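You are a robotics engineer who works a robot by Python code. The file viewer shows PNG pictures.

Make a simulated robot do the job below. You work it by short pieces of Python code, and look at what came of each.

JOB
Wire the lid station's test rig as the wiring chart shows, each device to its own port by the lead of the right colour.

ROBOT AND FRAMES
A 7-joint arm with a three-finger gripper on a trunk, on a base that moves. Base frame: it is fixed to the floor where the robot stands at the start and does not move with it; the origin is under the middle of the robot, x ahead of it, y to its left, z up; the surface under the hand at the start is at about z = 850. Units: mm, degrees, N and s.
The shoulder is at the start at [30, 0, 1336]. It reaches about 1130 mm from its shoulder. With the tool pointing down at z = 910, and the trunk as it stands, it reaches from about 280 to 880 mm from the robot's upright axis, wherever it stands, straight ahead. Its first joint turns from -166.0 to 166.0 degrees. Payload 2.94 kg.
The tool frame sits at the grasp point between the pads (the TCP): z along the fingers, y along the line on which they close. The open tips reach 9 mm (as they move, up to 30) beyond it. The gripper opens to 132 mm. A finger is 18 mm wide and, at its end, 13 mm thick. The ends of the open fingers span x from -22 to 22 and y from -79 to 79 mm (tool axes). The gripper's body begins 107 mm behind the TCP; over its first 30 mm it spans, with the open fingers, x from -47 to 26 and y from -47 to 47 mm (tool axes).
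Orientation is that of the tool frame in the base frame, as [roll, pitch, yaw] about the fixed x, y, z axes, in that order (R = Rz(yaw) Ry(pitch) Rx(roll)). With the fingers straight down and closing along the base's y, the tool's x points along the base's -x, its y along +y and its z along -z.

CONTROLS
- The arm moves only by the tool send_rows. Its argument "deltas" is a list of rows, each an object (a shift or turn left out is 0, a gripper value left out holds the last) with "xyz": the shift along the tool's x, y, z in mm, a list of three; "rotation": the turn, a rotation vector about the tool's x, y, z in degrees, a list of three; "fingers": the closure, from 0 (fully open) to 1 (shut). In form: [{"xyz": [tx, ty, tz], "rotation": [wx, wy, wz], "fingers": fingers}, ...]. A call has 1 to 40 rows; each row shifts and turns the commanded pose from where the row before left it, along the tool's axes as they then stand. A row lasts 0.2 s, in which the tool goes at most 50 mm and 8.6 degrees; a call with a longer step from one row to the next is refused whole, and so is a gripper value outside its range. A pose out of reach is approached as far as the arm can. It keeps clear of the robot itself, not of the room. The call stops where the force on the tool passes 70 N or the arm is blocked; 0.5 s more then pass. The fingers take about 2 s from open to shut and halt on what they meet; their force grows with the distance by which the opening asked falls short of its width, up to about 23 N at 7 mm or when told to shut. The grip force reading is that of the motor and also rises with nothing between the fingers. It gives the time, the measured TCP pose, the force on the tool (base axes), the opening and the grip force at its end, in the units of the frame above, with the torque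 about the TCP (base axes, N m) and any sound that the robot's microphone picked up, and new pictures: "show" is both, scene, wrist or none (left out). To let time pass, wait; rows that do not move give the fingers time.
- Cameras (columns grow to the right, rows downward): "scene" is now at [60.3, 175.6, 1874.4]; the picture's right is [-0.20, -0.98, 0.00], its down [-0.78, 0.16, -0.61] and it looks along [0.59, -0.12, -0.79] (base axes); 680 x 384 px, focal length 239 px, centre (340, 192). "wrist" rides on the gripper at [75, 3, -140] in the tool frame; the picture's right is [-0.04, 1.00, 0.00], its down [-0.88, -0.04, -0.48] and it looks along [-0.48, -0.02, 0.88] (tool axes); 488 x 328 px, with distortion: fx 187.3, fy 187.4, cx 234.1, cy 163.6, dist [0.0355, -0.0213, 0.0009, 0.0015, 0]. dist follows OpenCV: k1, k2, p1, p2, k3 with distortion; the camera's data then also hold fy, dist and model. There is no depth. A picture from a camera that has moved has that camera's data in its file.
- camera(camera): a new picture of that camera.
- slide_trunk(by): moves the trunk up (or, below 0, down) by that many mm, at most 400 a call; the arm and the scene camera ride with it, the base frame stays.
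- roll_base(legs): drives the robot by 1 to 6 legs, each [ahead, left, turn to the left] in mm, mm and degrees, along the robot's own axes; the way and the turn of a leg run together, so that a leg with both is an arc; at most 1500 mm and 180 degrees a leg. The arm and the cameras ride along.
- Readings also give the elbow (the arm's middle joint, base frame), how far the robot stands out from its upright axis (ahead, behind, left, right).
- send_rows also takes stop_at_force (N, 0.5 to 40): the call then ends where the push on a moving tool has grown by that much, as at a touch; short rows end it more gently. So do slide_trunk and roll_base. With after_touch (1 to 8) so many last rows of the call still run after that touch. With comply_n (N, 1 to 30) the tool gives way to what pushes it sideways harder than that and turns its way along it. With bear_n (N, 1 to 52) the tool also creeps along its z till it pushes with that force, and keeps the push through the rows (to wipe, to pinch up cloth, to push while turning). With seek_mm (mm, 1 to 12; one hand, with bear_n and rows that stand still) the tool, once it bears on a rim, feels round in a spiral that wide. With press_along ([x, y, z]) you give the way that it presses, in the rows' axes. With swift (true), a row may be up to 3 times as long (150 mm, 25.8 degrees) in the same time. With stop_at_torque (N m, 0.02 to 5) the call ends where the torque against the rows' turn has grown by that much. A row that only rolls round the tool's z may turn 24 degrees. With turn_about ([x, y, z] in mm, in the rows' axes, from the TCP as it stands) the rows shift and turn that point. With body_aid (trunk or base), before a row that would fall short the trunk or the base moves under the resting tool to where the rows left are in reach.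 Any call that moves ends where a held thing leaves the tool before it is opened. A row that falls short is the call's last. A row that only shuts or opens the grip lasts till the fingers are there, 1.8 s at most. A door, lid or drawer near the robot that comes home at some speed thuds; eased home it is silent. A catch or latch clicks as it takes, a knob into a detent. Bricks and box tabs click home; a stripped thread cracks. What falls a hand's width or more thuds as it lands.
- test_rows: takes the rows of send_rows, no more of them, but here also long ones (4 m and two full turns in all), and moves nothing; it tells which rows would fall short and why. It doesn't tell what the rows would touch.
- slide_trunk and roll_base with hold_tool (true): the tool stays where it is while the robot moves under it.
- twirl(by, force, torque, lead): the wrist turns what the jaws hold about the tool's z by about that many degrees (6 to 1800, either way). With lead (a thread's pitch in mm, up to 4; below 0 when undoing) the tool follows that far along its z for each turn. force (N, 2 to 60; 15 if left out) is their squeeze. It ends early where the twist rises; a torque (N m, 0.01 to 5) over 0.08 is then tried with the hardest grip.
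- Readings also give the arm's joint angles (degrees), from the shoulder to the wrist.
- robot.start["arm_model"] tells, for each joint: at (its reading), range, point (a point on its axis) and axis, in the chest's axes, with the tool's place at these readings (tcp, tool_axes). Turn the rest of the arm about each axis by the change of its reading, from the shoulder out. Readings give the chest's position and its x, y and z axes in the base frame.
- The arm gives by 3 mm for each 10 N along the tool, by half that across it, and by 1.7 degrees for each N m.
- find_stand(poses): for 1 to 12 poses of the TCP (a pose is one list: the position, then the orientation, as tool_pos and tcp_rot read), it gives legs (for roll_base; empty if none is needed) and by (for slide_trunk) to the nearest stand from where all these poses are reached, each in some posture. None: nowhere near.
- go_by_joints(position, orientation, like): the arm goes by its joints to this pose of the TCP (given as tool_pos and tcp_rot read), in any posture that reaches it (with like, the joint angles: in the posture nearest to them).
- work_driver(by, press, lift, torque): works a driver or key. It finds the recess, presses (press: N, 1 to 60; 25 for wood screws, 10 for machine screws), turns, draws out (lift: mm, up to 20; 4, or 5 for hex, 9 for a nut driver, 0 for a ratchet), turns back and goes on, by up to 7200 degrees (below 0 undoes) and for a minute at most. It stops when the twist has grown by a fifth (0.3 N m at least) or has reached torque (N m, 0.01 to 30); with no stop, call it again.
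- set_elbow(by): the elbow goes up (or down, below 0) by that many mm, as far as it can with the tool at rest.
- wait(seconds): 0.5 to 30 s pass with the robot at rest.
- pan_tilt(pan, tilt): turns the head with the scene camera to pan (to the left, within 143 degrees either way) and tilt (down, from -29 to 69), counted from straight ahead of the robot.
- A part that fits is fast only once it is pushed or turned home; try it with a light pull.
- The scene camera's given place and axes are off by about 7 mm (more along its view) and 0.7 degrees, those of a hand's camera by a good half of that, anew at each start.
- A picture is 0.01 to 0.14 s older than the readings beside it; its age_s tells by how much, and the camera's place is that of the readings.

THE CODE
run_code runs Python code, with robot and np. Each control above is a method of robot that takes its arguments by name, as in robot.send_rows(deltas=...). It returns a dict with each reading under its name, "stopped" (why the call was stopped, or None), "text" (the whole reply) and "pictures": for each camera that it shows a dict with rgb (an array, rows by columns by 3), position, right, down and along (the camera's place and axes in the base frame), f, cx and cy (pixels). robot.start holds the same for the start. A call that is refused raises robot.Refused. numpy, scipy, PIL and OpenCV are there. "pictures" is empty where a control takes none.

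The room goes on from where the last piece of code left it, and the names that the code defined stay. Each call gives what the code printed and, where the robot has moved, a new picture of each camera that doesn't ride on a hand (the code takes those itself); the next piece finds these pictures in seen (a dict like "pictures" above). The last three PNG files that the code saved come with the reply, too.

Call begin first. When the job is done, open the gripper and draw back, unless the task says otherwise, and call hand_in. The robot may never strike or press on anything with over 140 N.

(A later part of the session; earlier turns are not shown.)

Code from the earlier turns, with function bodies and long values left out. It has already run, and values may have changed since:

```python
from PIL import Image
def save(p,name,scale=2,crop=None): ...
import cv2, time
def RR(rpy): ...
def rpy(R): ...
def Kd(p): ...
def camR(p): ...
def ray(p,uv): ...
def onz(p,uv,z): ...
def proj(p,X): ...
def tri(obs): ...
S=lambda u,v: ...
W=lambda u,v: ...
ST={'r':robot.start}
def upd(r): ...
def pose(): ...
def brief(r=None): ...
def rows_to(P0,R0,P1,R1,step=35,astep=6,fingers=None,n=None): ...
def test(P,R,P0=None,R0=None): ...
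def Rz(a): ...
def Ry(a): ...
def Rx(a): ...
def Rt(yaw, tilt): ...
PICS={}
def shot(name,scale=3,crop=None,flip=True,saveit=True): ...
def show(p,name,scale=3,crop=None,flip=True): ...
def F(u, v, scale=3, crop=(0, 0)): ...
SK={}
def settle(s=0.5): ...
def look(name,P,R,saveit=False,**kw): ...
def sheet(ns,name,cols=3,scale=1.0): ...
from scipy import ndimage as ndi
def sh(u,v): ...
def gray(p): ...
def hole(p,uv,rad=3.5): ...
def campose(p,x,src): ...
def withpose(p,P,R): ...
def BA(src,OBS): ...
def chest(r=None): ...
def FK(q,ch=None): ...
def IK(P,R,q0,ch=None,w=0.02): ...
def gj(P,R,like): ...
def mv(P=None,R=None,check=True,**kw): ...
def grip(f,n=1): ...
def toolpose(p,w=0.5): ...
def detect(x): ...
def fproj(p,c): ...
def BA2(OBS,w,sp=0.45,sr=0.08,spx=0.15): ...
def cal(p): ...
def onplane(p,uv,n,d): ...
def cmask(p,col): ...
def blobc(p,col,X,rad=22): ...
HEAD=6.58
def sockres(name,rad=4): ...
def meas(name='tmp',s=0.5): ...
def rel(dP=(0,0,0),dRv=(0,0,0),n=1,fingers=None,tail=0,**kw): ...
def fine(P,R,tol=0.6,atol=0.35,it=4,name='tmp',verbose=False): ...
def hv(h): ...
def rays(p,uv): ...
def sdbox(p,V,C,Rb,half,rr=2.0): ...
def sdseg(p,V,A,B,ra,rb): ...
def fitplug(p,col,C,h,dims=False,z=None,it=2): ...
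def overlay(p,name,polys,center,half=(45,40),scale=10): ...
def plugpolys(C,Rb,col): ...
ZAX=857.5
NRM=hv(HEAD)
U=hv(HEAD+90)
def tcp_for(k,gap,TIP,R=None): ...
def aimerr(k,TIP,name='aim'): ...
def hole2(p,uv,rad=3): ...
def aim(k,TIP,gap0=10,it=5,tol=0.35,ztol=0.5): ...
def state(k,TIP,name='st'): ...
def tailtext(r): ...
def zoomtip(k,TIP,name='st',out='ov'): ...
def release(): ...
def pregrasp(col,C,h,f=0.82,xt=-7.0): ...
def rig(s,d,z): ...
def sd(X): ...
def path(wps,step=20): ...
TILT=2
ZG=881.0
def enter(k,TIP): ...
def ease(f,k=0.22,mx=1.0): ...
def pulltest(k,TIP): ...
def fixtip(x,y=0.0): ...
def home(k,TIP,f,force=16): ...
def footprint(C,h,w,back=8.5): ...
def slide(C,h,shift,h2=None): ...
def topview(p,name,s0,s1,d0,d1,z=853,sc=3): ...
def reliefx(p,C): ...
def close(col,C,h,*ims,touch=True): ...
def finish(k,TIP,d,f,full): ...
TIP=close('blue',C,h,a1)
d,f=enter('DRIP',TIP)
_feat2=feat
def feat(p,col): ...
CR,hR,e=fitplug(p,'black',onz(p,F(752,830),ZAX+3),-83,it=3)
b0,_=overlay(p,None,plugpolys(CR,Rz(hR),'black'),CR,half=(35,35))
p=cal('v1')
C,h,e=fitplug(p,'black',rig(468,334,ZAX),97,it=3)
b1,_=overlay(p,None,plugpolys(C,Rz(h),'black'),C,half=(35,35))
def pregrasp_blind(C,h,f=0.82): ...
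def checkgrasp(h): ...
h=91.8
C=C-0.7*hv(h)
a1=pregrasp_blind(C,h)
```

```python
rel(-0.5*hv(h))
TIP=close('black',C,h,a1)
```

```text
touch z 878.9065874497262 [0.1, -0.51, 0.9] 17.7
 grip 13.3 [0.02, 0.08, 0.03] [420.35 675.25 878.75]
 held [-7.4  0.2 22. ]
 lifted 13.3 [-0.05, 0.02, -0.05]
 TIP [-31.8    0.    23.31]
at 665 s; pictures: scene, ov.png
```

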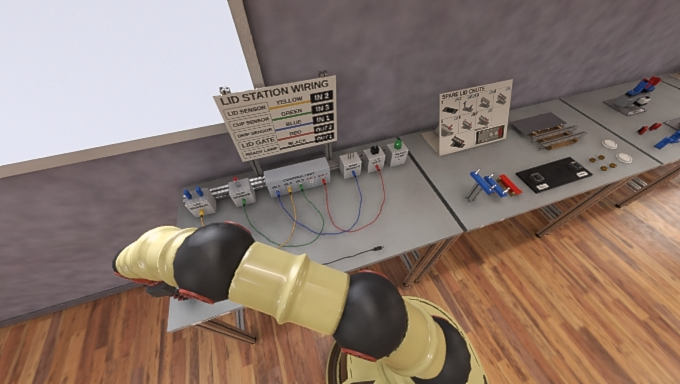

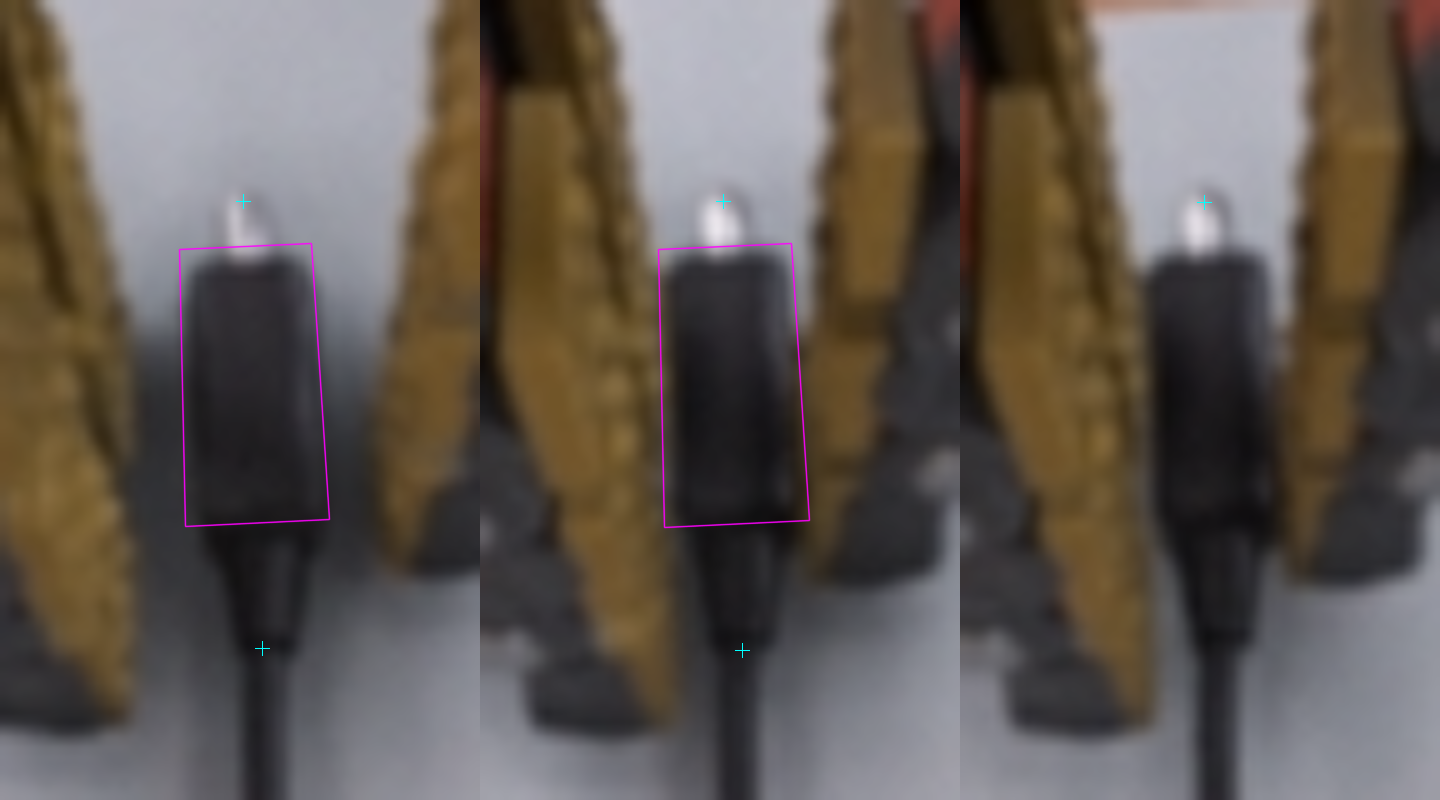

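```python
TIP[2]+=0.2;TIP[0]-=0.5
path([(440,305,930,80),(330,235,960,45),(150,175,965,10),(-20,145,960,0),(-52,110,940,HEAD),(-52,72,920,HEAD)],step=16)
meas('a0');show(PICS['a0'],'a0')
```

```text
> [] []
t 674.2 pos [733.8, 194.1, 918.8] rot [-180.0, 2.1, -173.5] F [0.2, 0.5, -0.1] T [0.01, 0.01, 0.0] w 13.3 ff 23.5 stop None J [-14.5, 29.4, 29.4, 75.5, -0.3, 43.3, 8.2]
at 675 s; pictures: scene, a0.png
```

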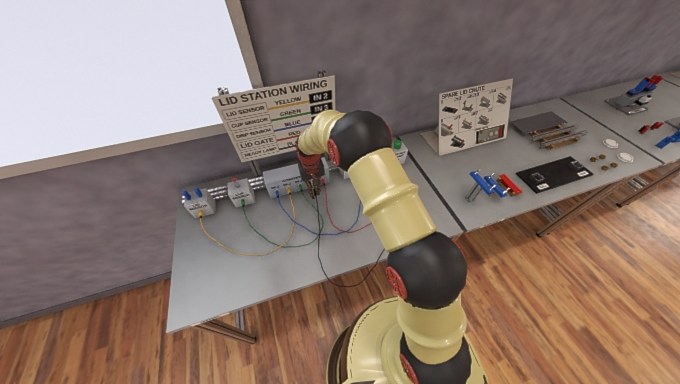

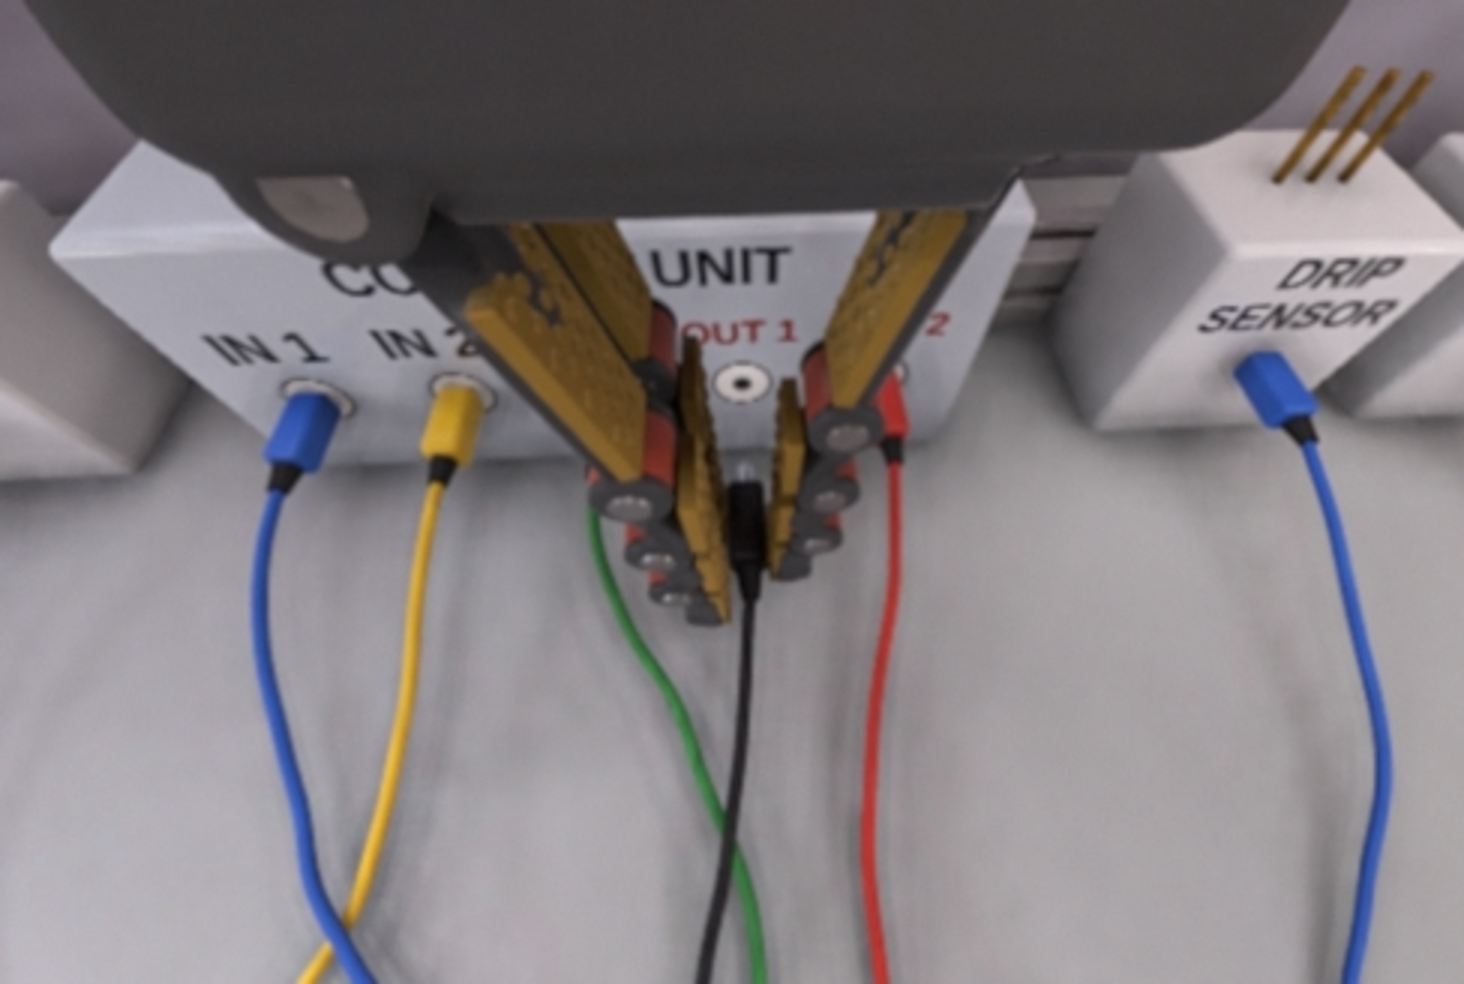

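```python
save(seen['scene'],'s.png',6,(290,200,430,310))
d,f=enter('OUT1',TIP)
```

```text
gap 38.0 lat -0.32 (by pose -0.85) dz -1.47 (by sight -1.30) [-0.04  0.25  0.03]
  gap 9.1 lat -0.03 (by pose -0.78) dz -0.52 (by sight 0.17) [-0.05  0.21  0.09]
  > [] ["stopped in row 12: the force on the tool changed by as much as was asked; the commanded pose now lies on the row's line, as far along as the tool got"]
  depth -0.5 lat 0.4 dz -0.3 | F along 0.2 lat 3.7 up 0.3 T [0.09, -0.04, 0.13] w 13.3
at 681 s; pictures: scene, s.png, ov.png
```

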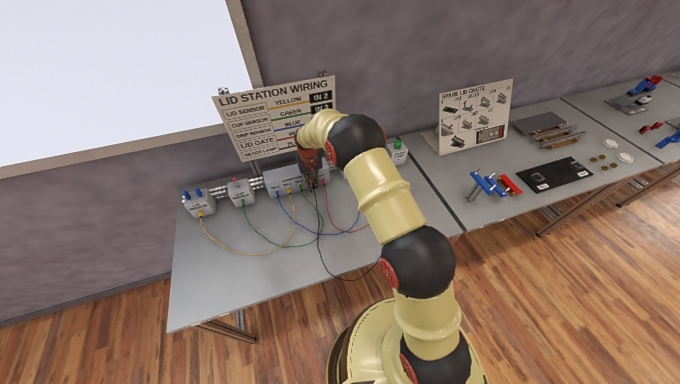

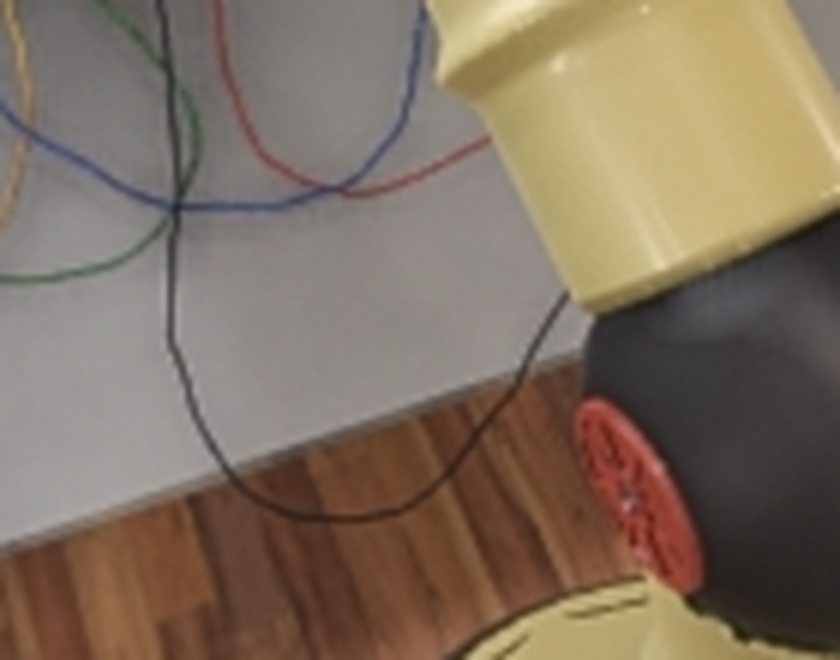

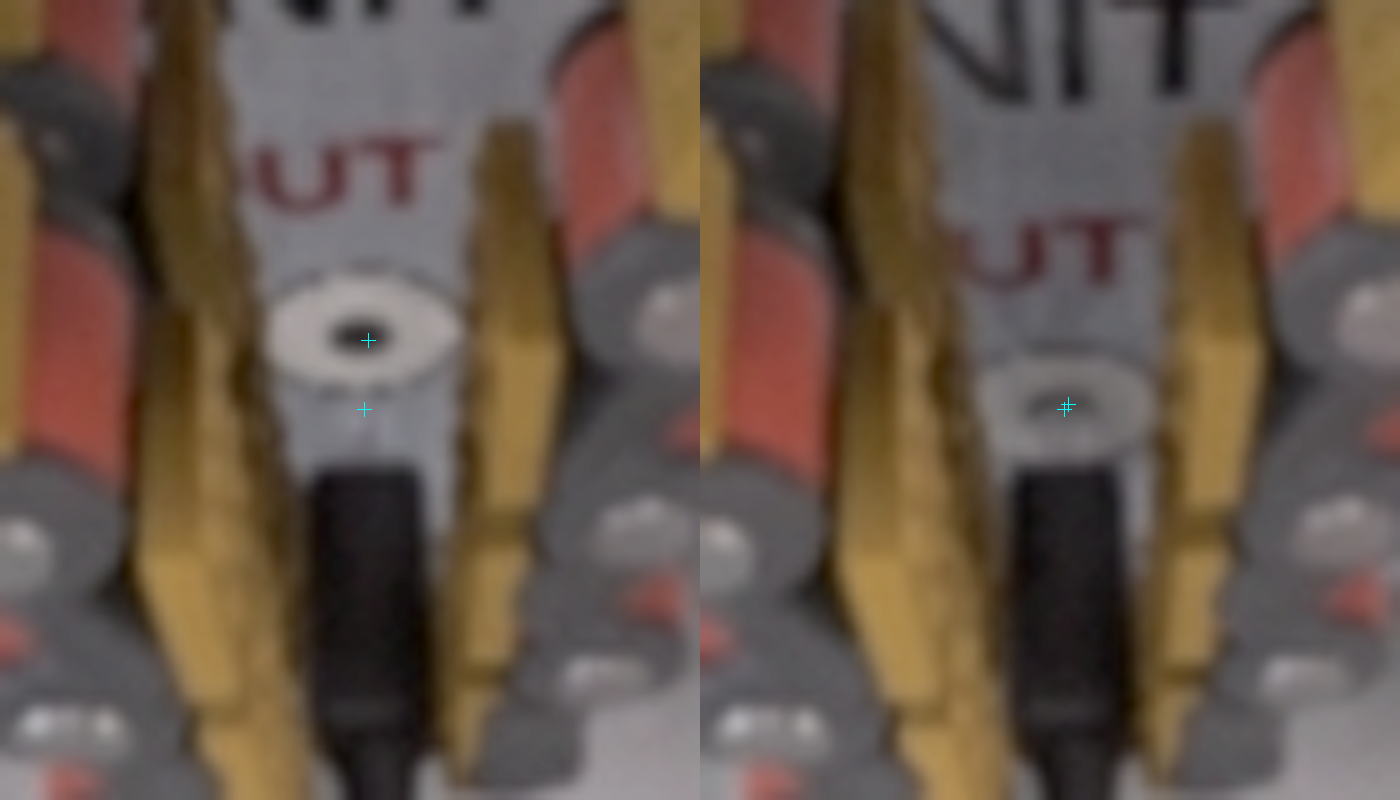

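```python
if finish('OUT1',TIP,d,f,9.5):
    mv(rig(-52,100,1000),Rt(HEAD,TILT),fingers=0.4,quiet=True)
    mv(rig(-230,290,1000),Rt(HEAD,TILT),fingers=0.0,quiet=True);meas('v0');show(PICS['v0'],'v0');brief()
```

```text
> [] ["stopped in row 13: the force on the tool changed by as much as was asked; the commanded pose now lies on the row's line, as far along as the tool got"]
  depth 3.7 lat 0.1 dz 0.6 | F along -0.9 lat -0.1 up -0.3 T [0.01, 0.03, -0.03] w 13.3
  > ['heard: snap'] ['heard: snap', "stopped in row 25: the force on the tool changed by as much as was asked; the commanded pose now lies on the row's line, as far along as the tool got"]
  depth 8.8 lat -0.1 dz -0.5 | F along -2.9 lat -0.2 up -1.0 T [0.0, 0.12, 0.01] w 13.3
  depth 8.8 lat -0.1 dz -0.6 | F along -3.4 lat -0.6 up -0.1 T [-0.05, 0.13, 0.03] w 13.3
  depth 8.8 lat 0.1 dz -0.6 | F along -1.2 lat -0.5 up -0.4 T [-0.02, 0.06, -0.01] w 13.3
  depth 9.0 lat 0.7 dz -0.4 | F along 2.5 lat -1.6 up -0.6 T [-0.05, -0.02, 0.03] w 13.3
  depth 9.0 lat 0.7 dz -0.4 | F along 3.3 lat -1.6 up -1.0 T [-0.05, 0.03, -0.03] w 13.3
  depth 9.1 lat 0.7 dz -0.3 | F along 1.1 lat -1.2 up -0.1 T [-0.02, 0.01, -0.05] w 13.3
 pull ok True
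  > [] []
  > [] []
t 703.0 pos [535.7, -8.4, 999.3] rot [-180.0, 2.0, -173.4] F [0.0, 0.0, -0.8] T [-0.02, 0.0, -0.03] w 132.0 ff 0.0 stop None J [5.1, -3.6, 36.0, 108.6, 0.7, 36.9, -12.3]
at 703 s; pictures: scene, ov.png, v0.png
```

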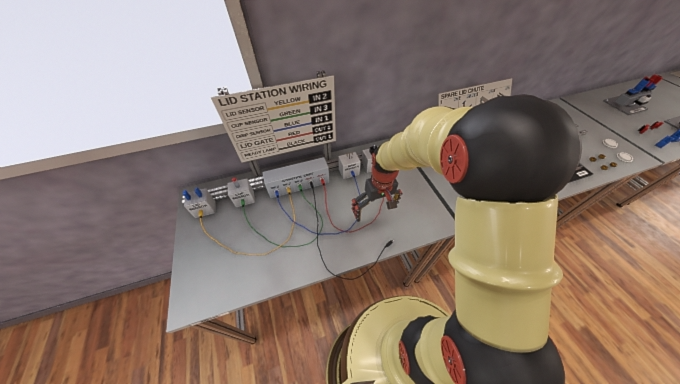

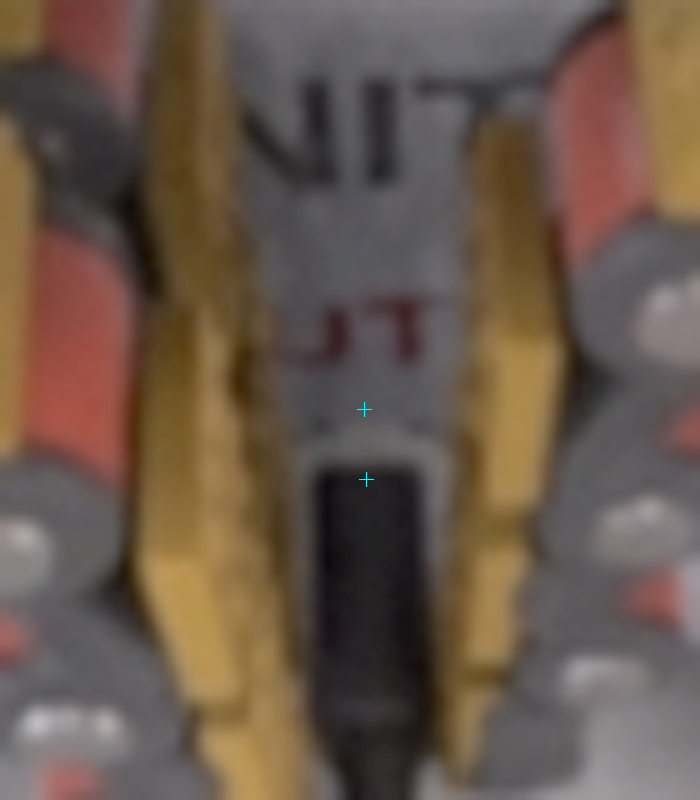

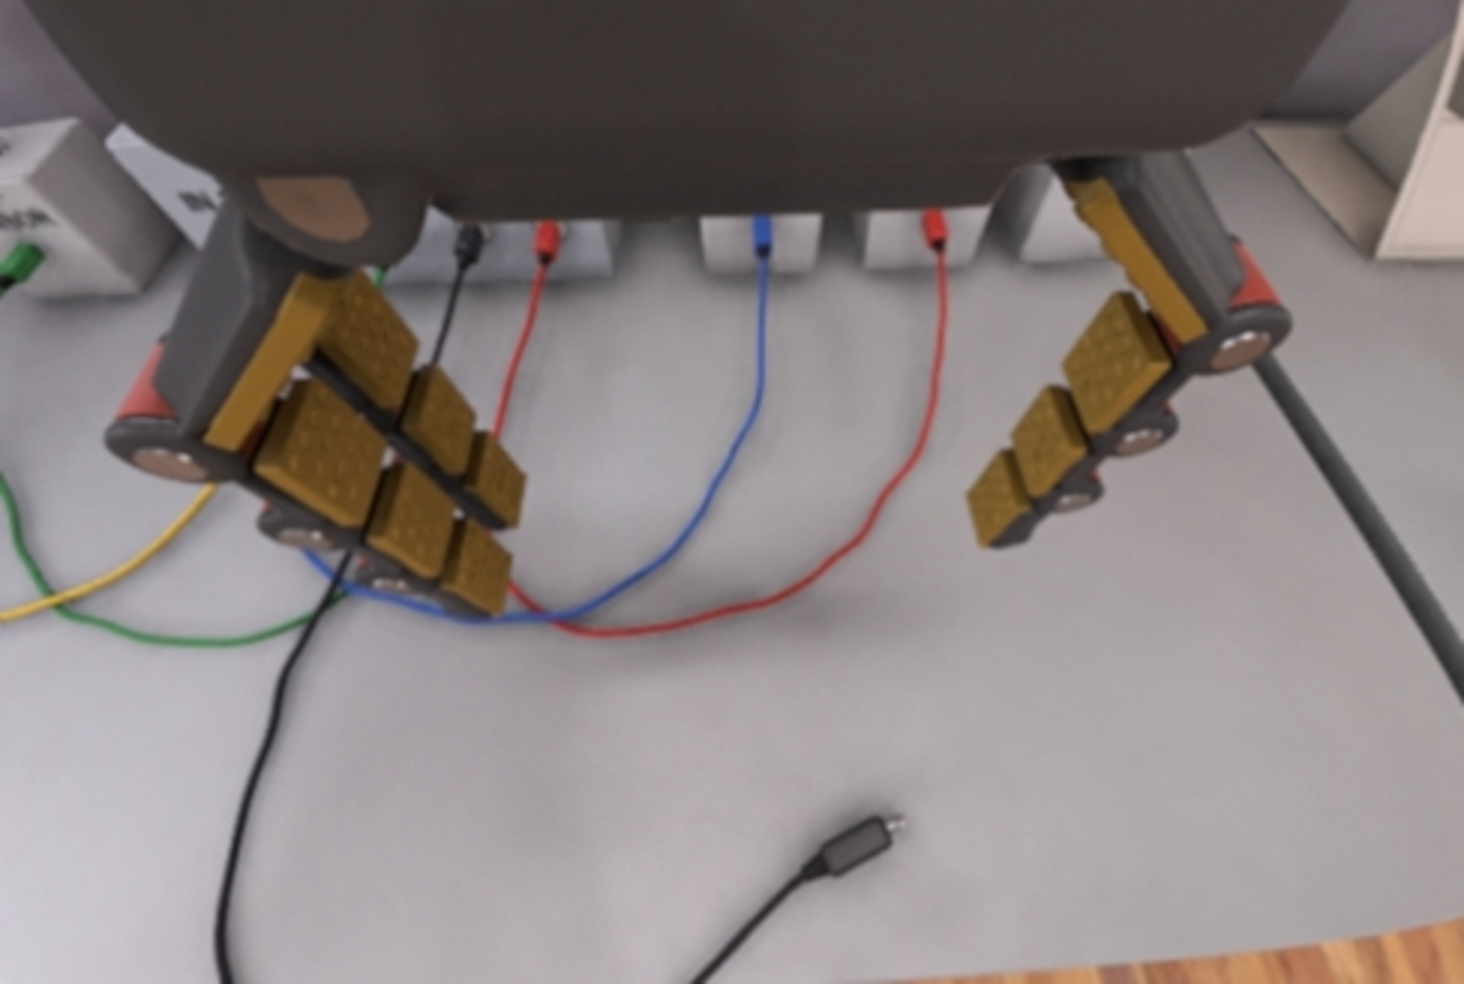

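```python
p=cal('v0');C=onz(p,F(856,845),ZAX+3);a=onz(p,F(905,820),ZAX)-onz(p,F(805,874),ZAX);h=np.degrees(np.arctan2(a[1],a[0]));print(C,h)
C0,h0,e=fitplug(p,'black',C,h,it=3);print(C0,h0,e,sd(C0))
mv(C0+62*hv(h0+90)+[0,0,65],Rt(h0+90,TILT),quiet=True);meas('v1');p=cal('v1');brief()
C,h,e=fitplug(p,'black',C0,h0,it=3);print(C,h,e)
b0,_=overlay(p,None,plugpolys(C,Rz(h),'black'),C,half=(35,35))
mv(C-9*hv(h)+[0,0,62],Rt(h,TILT),fingers=0.55,quiet=True);meas('v2');p=cal('v2');brief()
print(fitplug(p,'black',C,h,it=3))
b1,_=overlay(p,None,plugpolys(C,Rz(h),'black'),C,half=(35,35))
Image.fromarray(np.hstack([b0,b1])).save('ov.png')
```

```text
[457.85 -57.19 860.5 ] -62.851951545662196
[458.42 -57.31 857.5 ] -61.49512958450496 0.16363035953376695 (-270, 372)
t 705.2 pos [511.6, -28.4, 923.1] rot [180.0, 1.7, -151.6] F [-0.1, 0.4, 0.0] T [0.0, 0.01, -0.01] w 132.0 ff 0.1 stop None J [8.4, 0.3, 41.7, 109.4, 2.5, 27.0, -39.1]
[457.31 -58.1  857.5 ] -61.87330605989723 0.13091408107479227
t 709.5 pos [454.5, -50.0, 920.3] rot [179.5, 1.9, 118.3] F [-0.7, 0.0, -0.4] T [0.01, 0.01, 0.03] w 59.5 ff 0.1 stop None J [11.3, -5.3, 43.8, 116.7, -3.2, 23.1, 53.3]
(array([458.02, -58.15, 857.5 ]), np.float64(-62.56092139112813), np.float64(0.2006096533217045))
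at 710 s; pictures: scene, ov.png
```

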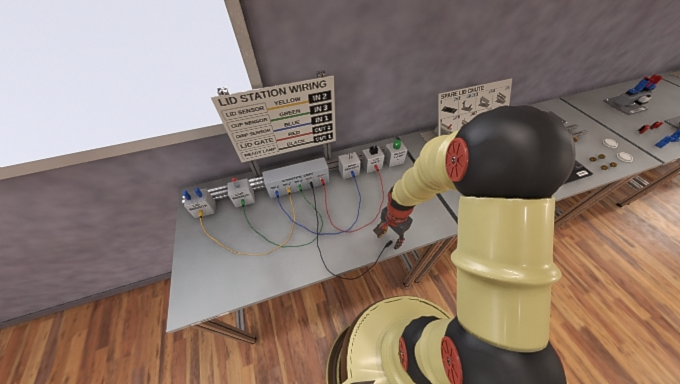

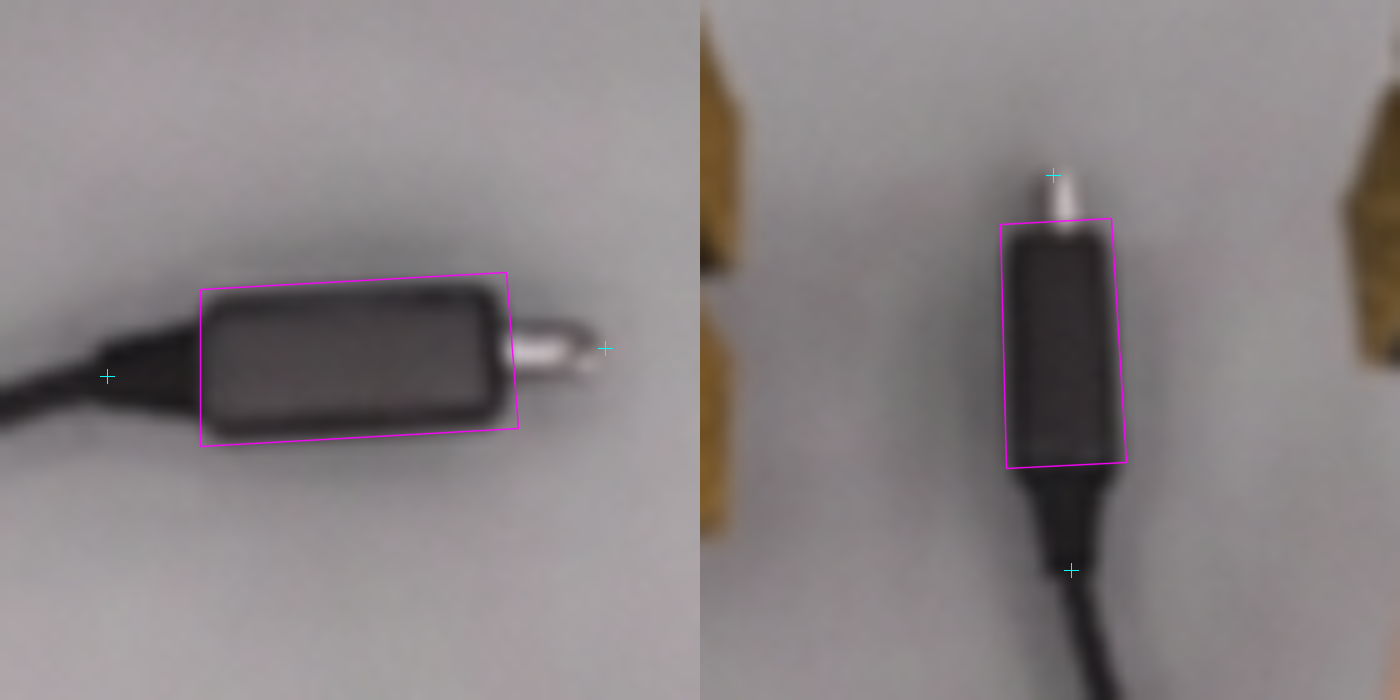

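```python
h=-62.2;C=np.array([457.7,-57.9,ZAX])-0.8*hv(h)
a1=pregrasp_blind(C,h)
```

```text
[454.68 -51.11 882.18] [0.01, 0.17, -0.06]
at 719 s; pictures: scene, ov.png
```

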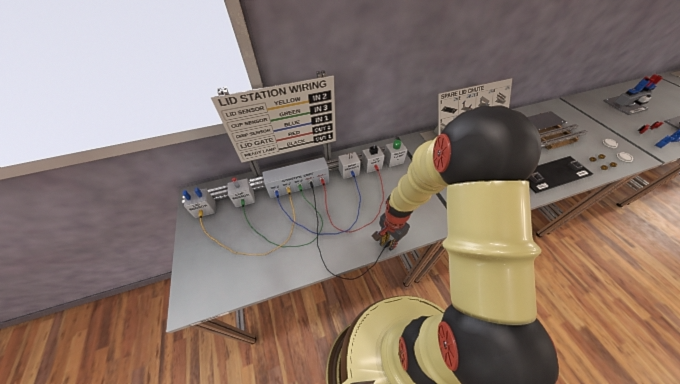

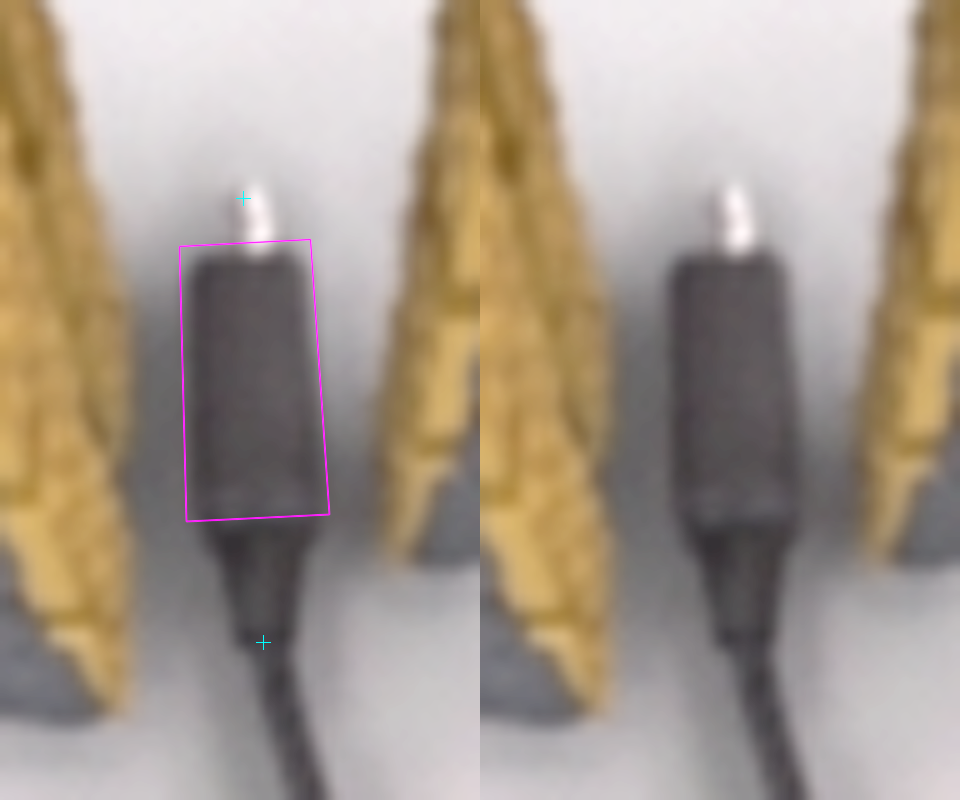

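```python
TIP=close('black',C,h,a1)
```

```text
touch z 879.8380992993007 [0.32, 1.09, 1.37] 17.3
 grip 13.3 [-0.02, -0.23, 0.18] [453.32 -51.27 879.53]
 held [-7.4  0.2 22. ]
 lifted 13.3 [0.26, 0.12, -0.13]
 TIP [-31.8    0.    23.31]
at 726 s; pictures: scene, ov.png
```

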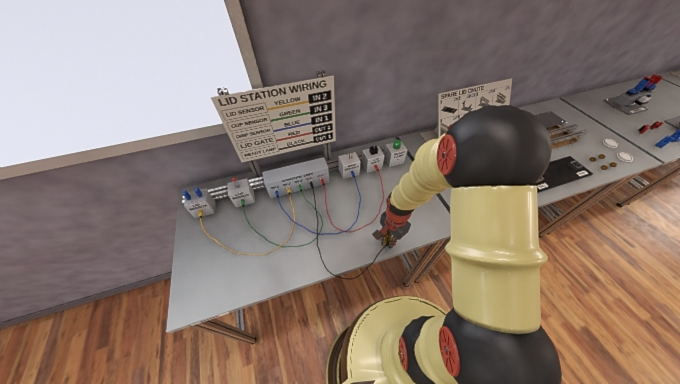

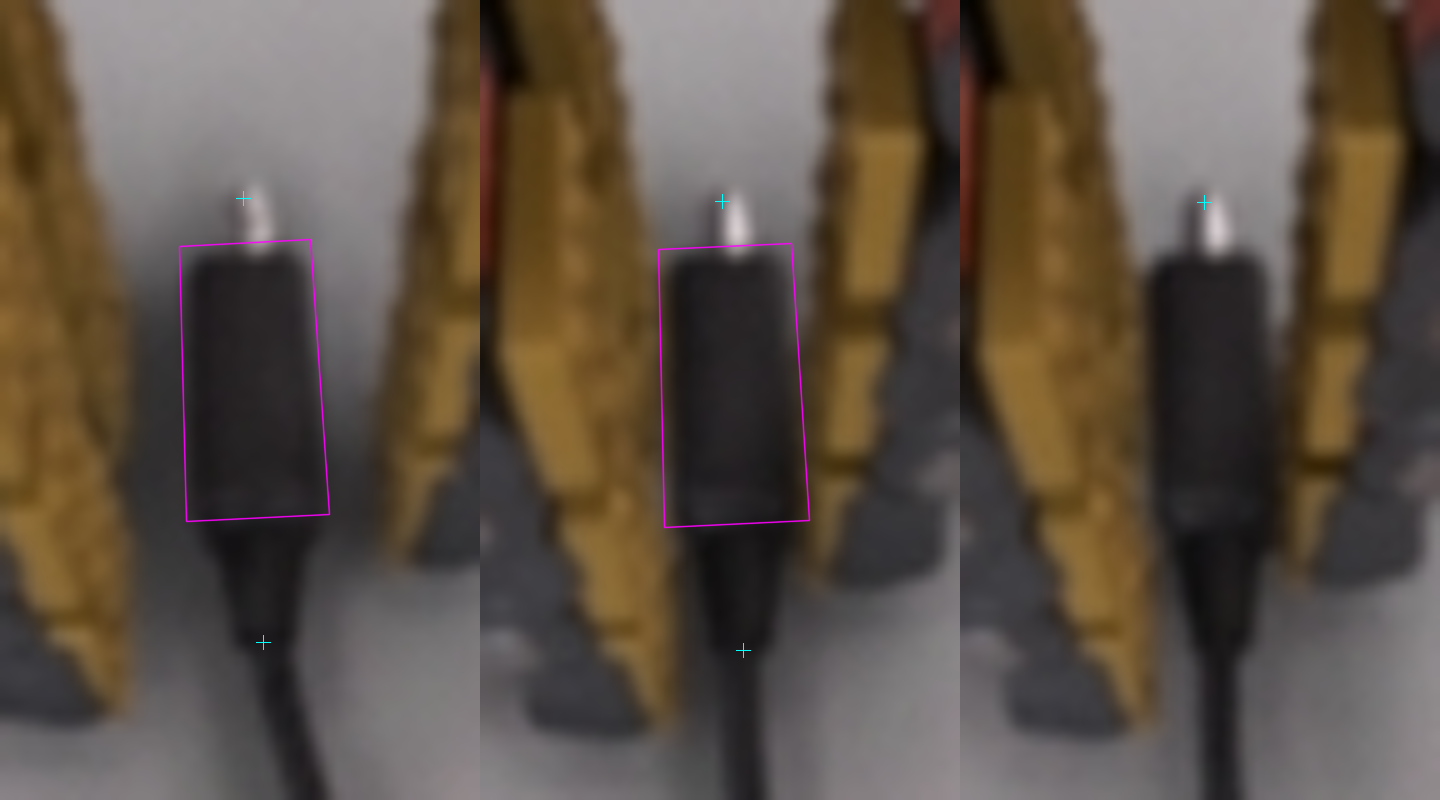

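```python
TIP[2]+=0.3;TIP[0]-=0.4;TIP[1]=-0.15
SK['LAMP'][2]=895.5
path([(-285,345,945,-55),(-360,255,985,-35),(-450,160,975,-10),(-490,105,940,HEAD),(-490,72,920,HEAD)],step=15)
meas('a0');show(PICS['a0'],'a0',2)
d,f=enter('LAMP',TIP)
```

```text
> [] []
t 733.7 pos [784.3, -241.7, 918.9] rot [179.6, 2.1, -173.6] F [0.2, -0.7, -0.6] T [0.01, -0.02, 0.01] w 13.3 ff 22.6 stop None J [21.8, 41.9, 22.8, 60.9, 1.8, 52.4, -29.3]
  gap 35.7 lat 0.73 (by pose 0.33) dz -1.74 (by sight 0.30) [-0.4   0.1   0.12]
  gap 11.3 lat -0.11 (by pose -0.05) dz -0.37 (by sight 1.45) [-0.39  0.09  0.12]
  > [] ["stopped in row 16: the force on the tool changed by as much as was asked; the commanded pose now lies on the row's line, as far along as the tool got"]
  depth 3.2 lat -0.3 dz 0.1 | F along -1.2 lat 2.2 up -2.7 T [0.01, 0.11, 0.1] w 13.3
at 741 s; pictures: scene, a0.png, ov.png
```

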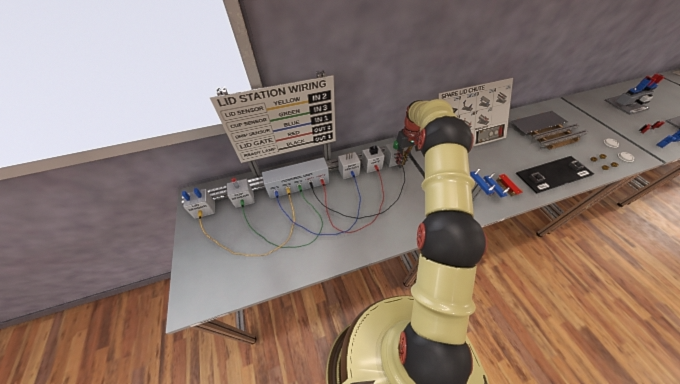

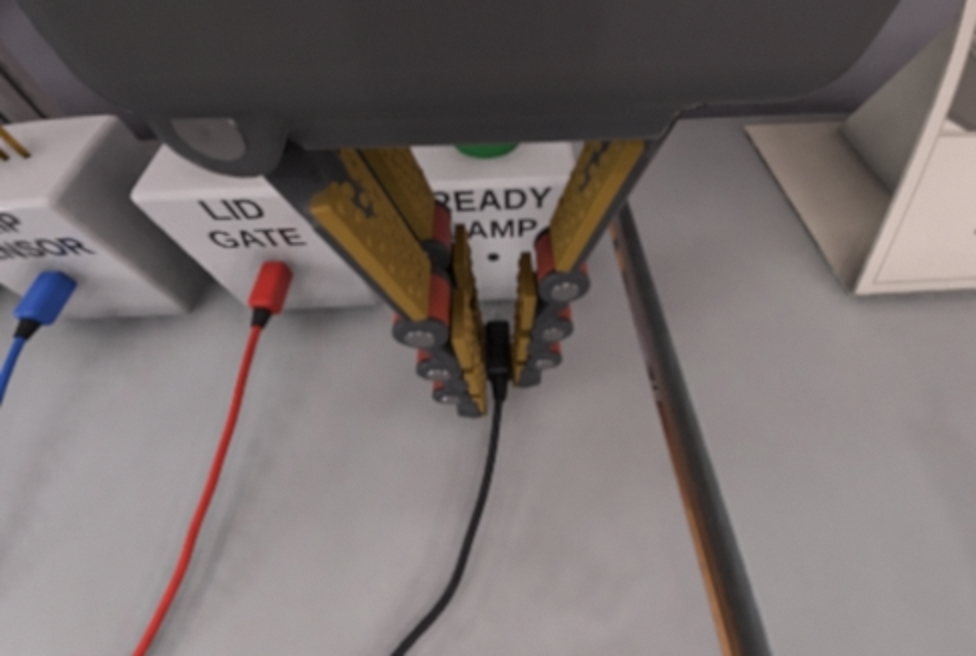

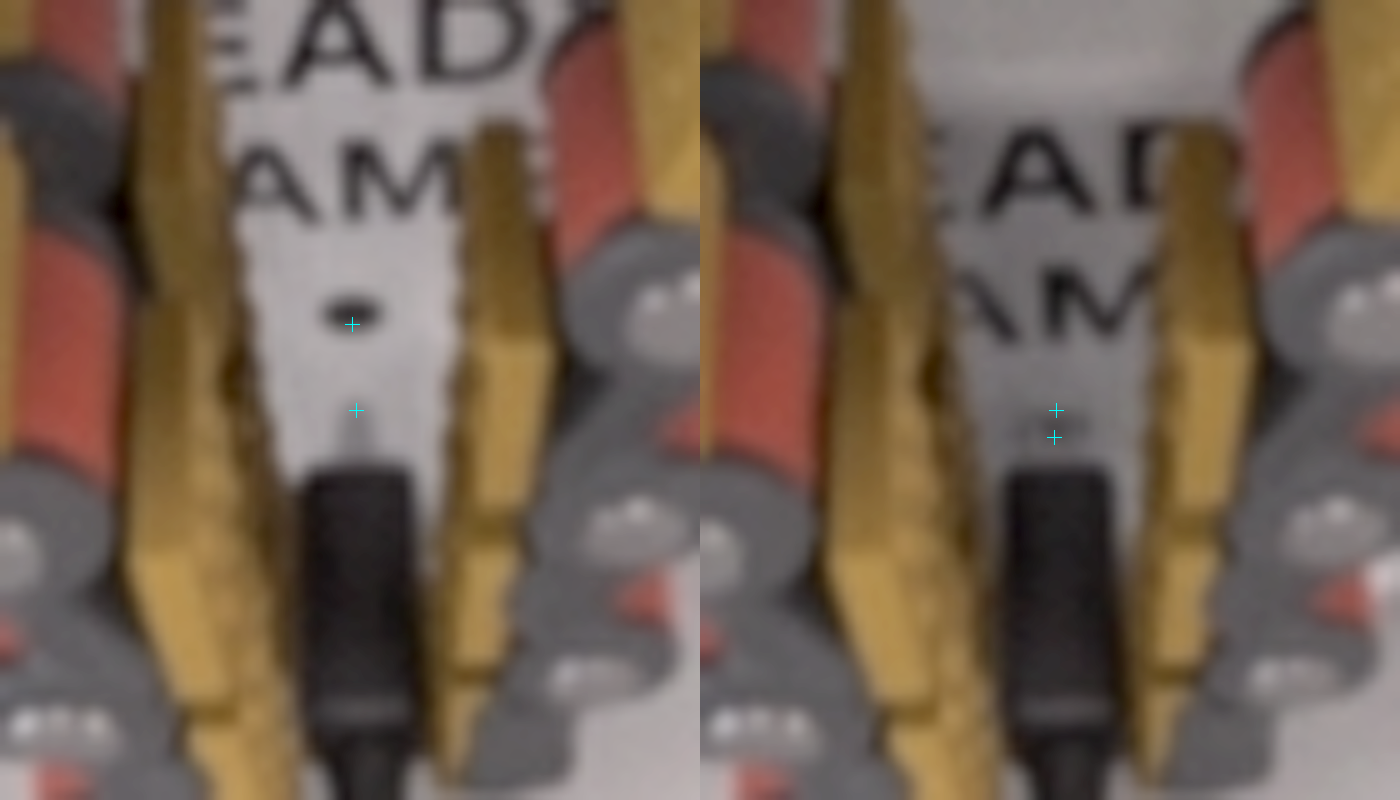

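```python
ok=finish('LAMP',TIP,d,f,9.5)
if ok:
    mv(rig(-490,90,1000),Rt(HEAD,TILT),fingers=0.4,quiet=True)
    mv(rig(-370,120,1000),Rt(HEAD,10),fingers=0.0,quiet=True);meas('f0');show(PICS['f0'],'f0')
```

```text
> ['heard: snap'] ['heard: snap', "stopped in row 27: the force on the tool changed by as much as was asked; the commanded pose now lies on the row's line, as far along as the tool got"]
  depth 10.3 lat -0.1 dz -0.6 | F along -3.6 lat 0.9 up -0.8 T [0.03, 0.1, 0.05] w 13.3
  depth 11.0 lat -0.4 dz -0.8 | F along -2.2 lat 1.4 up -2.7 T [0.01, 0.08, 0.04] w 13.3
  depth 11.0 lat -0.4 dz -0.8 | F along -1.9 lat 1.3 up -3.1 T [0.01, 0.08, 0.05] w 13.3
  depth 11.1 lat -0.1 dz -1.2 | F along 1.4 lat 1.8 up -3.4 T [0.03, 0.06, 0.04] w 13.3
  depth 11.3 lat 0.0 dz -1.0 | F along 2.1 lat 2.0 up -3.3 T [0.05, 0.08, 0.06] w 13.3
  depth 10.7 lat -0.3 dz -1.4 | F along 4.8 lat 1.5 up -4.2 T [0.06, 0.01, 0.04] w 13.3
  depth 10.6 lat -0.2 dz -1.5 | F along 2.1 lat 0.3 up -3.8 T [0.01, 0.01, 0.0] w 13.3
 pull ok True
  > [] []
  > [] []
at 761 s; pictures: scene, ov.png, f0.png
```

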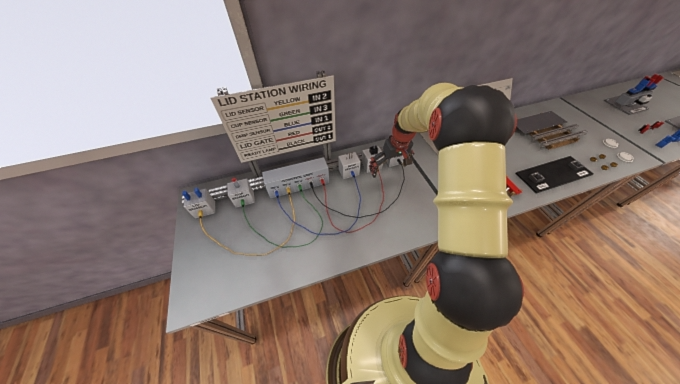

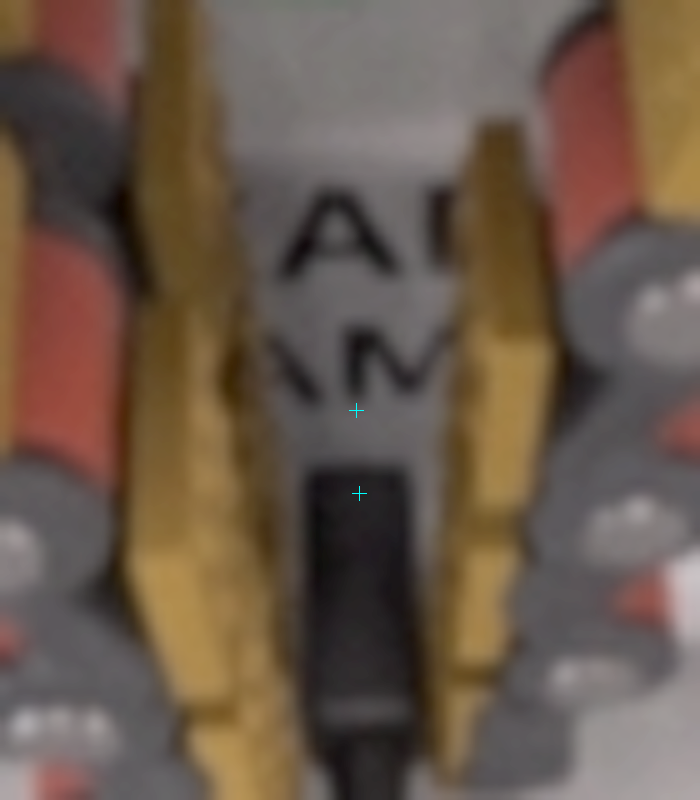

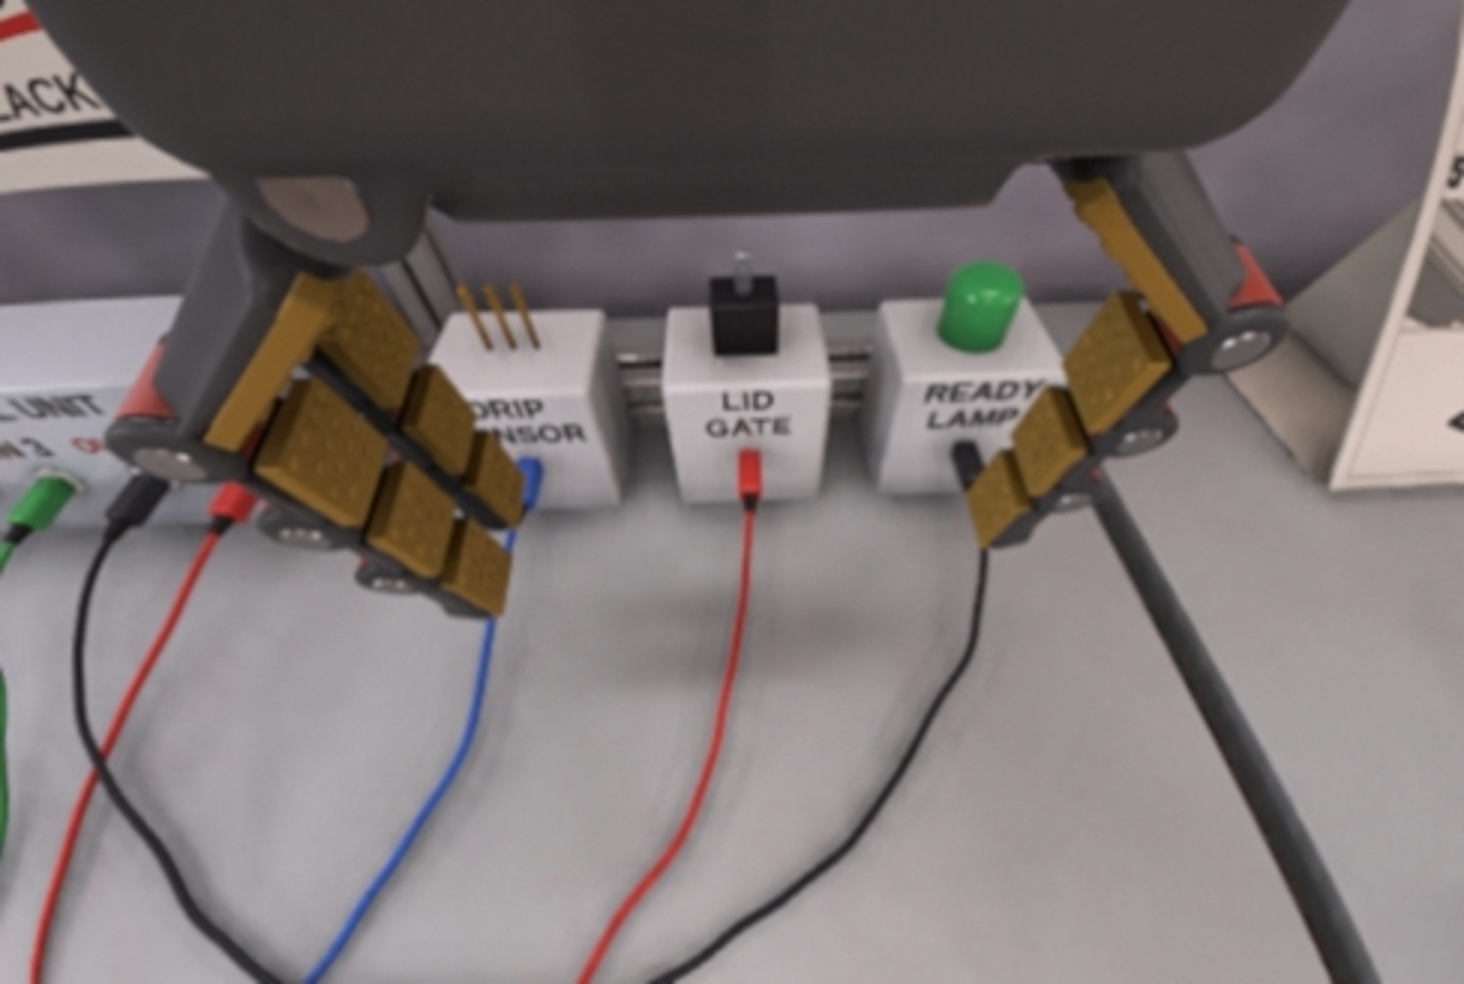

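```python
chk=[(-440,['LAMP','GATE']),(-250,['DRIP']),(-52,['OUT2','OUT1','IN3']),(70,['IN2','IN1']),(250,['CUP']),(380,['LID'])]
COL=dict(LID='yellow',IN2='yellow',CUP='green',IN3='green',DRIP='blue',IN1='blue',GATE='red',OUT2='red',LAMP='black',OUT1='black')
tiles={}
for s,ks in chk:
    mv(rig(s,125 if s>300 else 85,985),Rt(HEAD,8 if s>300 else 5),quiet=True);meas('f%d'%s);p=cal('f%d'%s)
    for k in ks:
        Cs=SK[k]-14.7*NRM;Cs[2]=895.3
        Cf,hf,e=fitplug(p,COL[k],Cs,HEAD,z=895.3)
        print(k,COL[k],'gap %.1f side %.1f turn %.1f'%((Cs-Cf)@NRM,(Cf-Cs)@U,hf-HEAD),round(e,2))
        tiles[k]=overlay(p,None,[],SK[k],half=(24,30),scale=6)[0]
Image.fromarray(np.vstack([np.hstack([tiles[k] for k in row]) for row in (['LID','CUP','DRIP','GATE','LAMP'],['IN2','IN3','IN1','OUT2','OUT1'])])).save('final.png')
```

```text
LAMP black gap -2.0 side 0.2 turn -2.2 0.23
GATE red gap -1.5 side 1.0 turn -0.5 0.08
DRIP blue gap 0.5 side 0.2 turn -0.5 0.06
OUT2 red gap 1.1 side -0.4 turn -0.6 0.07
OUT1 black gap 2.1 side -0.3 turn -1.7 0.24
IN3 green gap 1.7 side -0.5 turn 0.7 0.09
IN2 yellow gap 1.2 side 0.6 turn -1.4 0.09
IN1 blue gap 1.3 side 0.6 turn -0.2 0.08
CUP green gap 1.6 side -0.4 turn -1.1 0.07
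LID yellow gap 1.2 side -0.1 turn 0.2 0.11
at 774 s; pictures: scene, final.png
```

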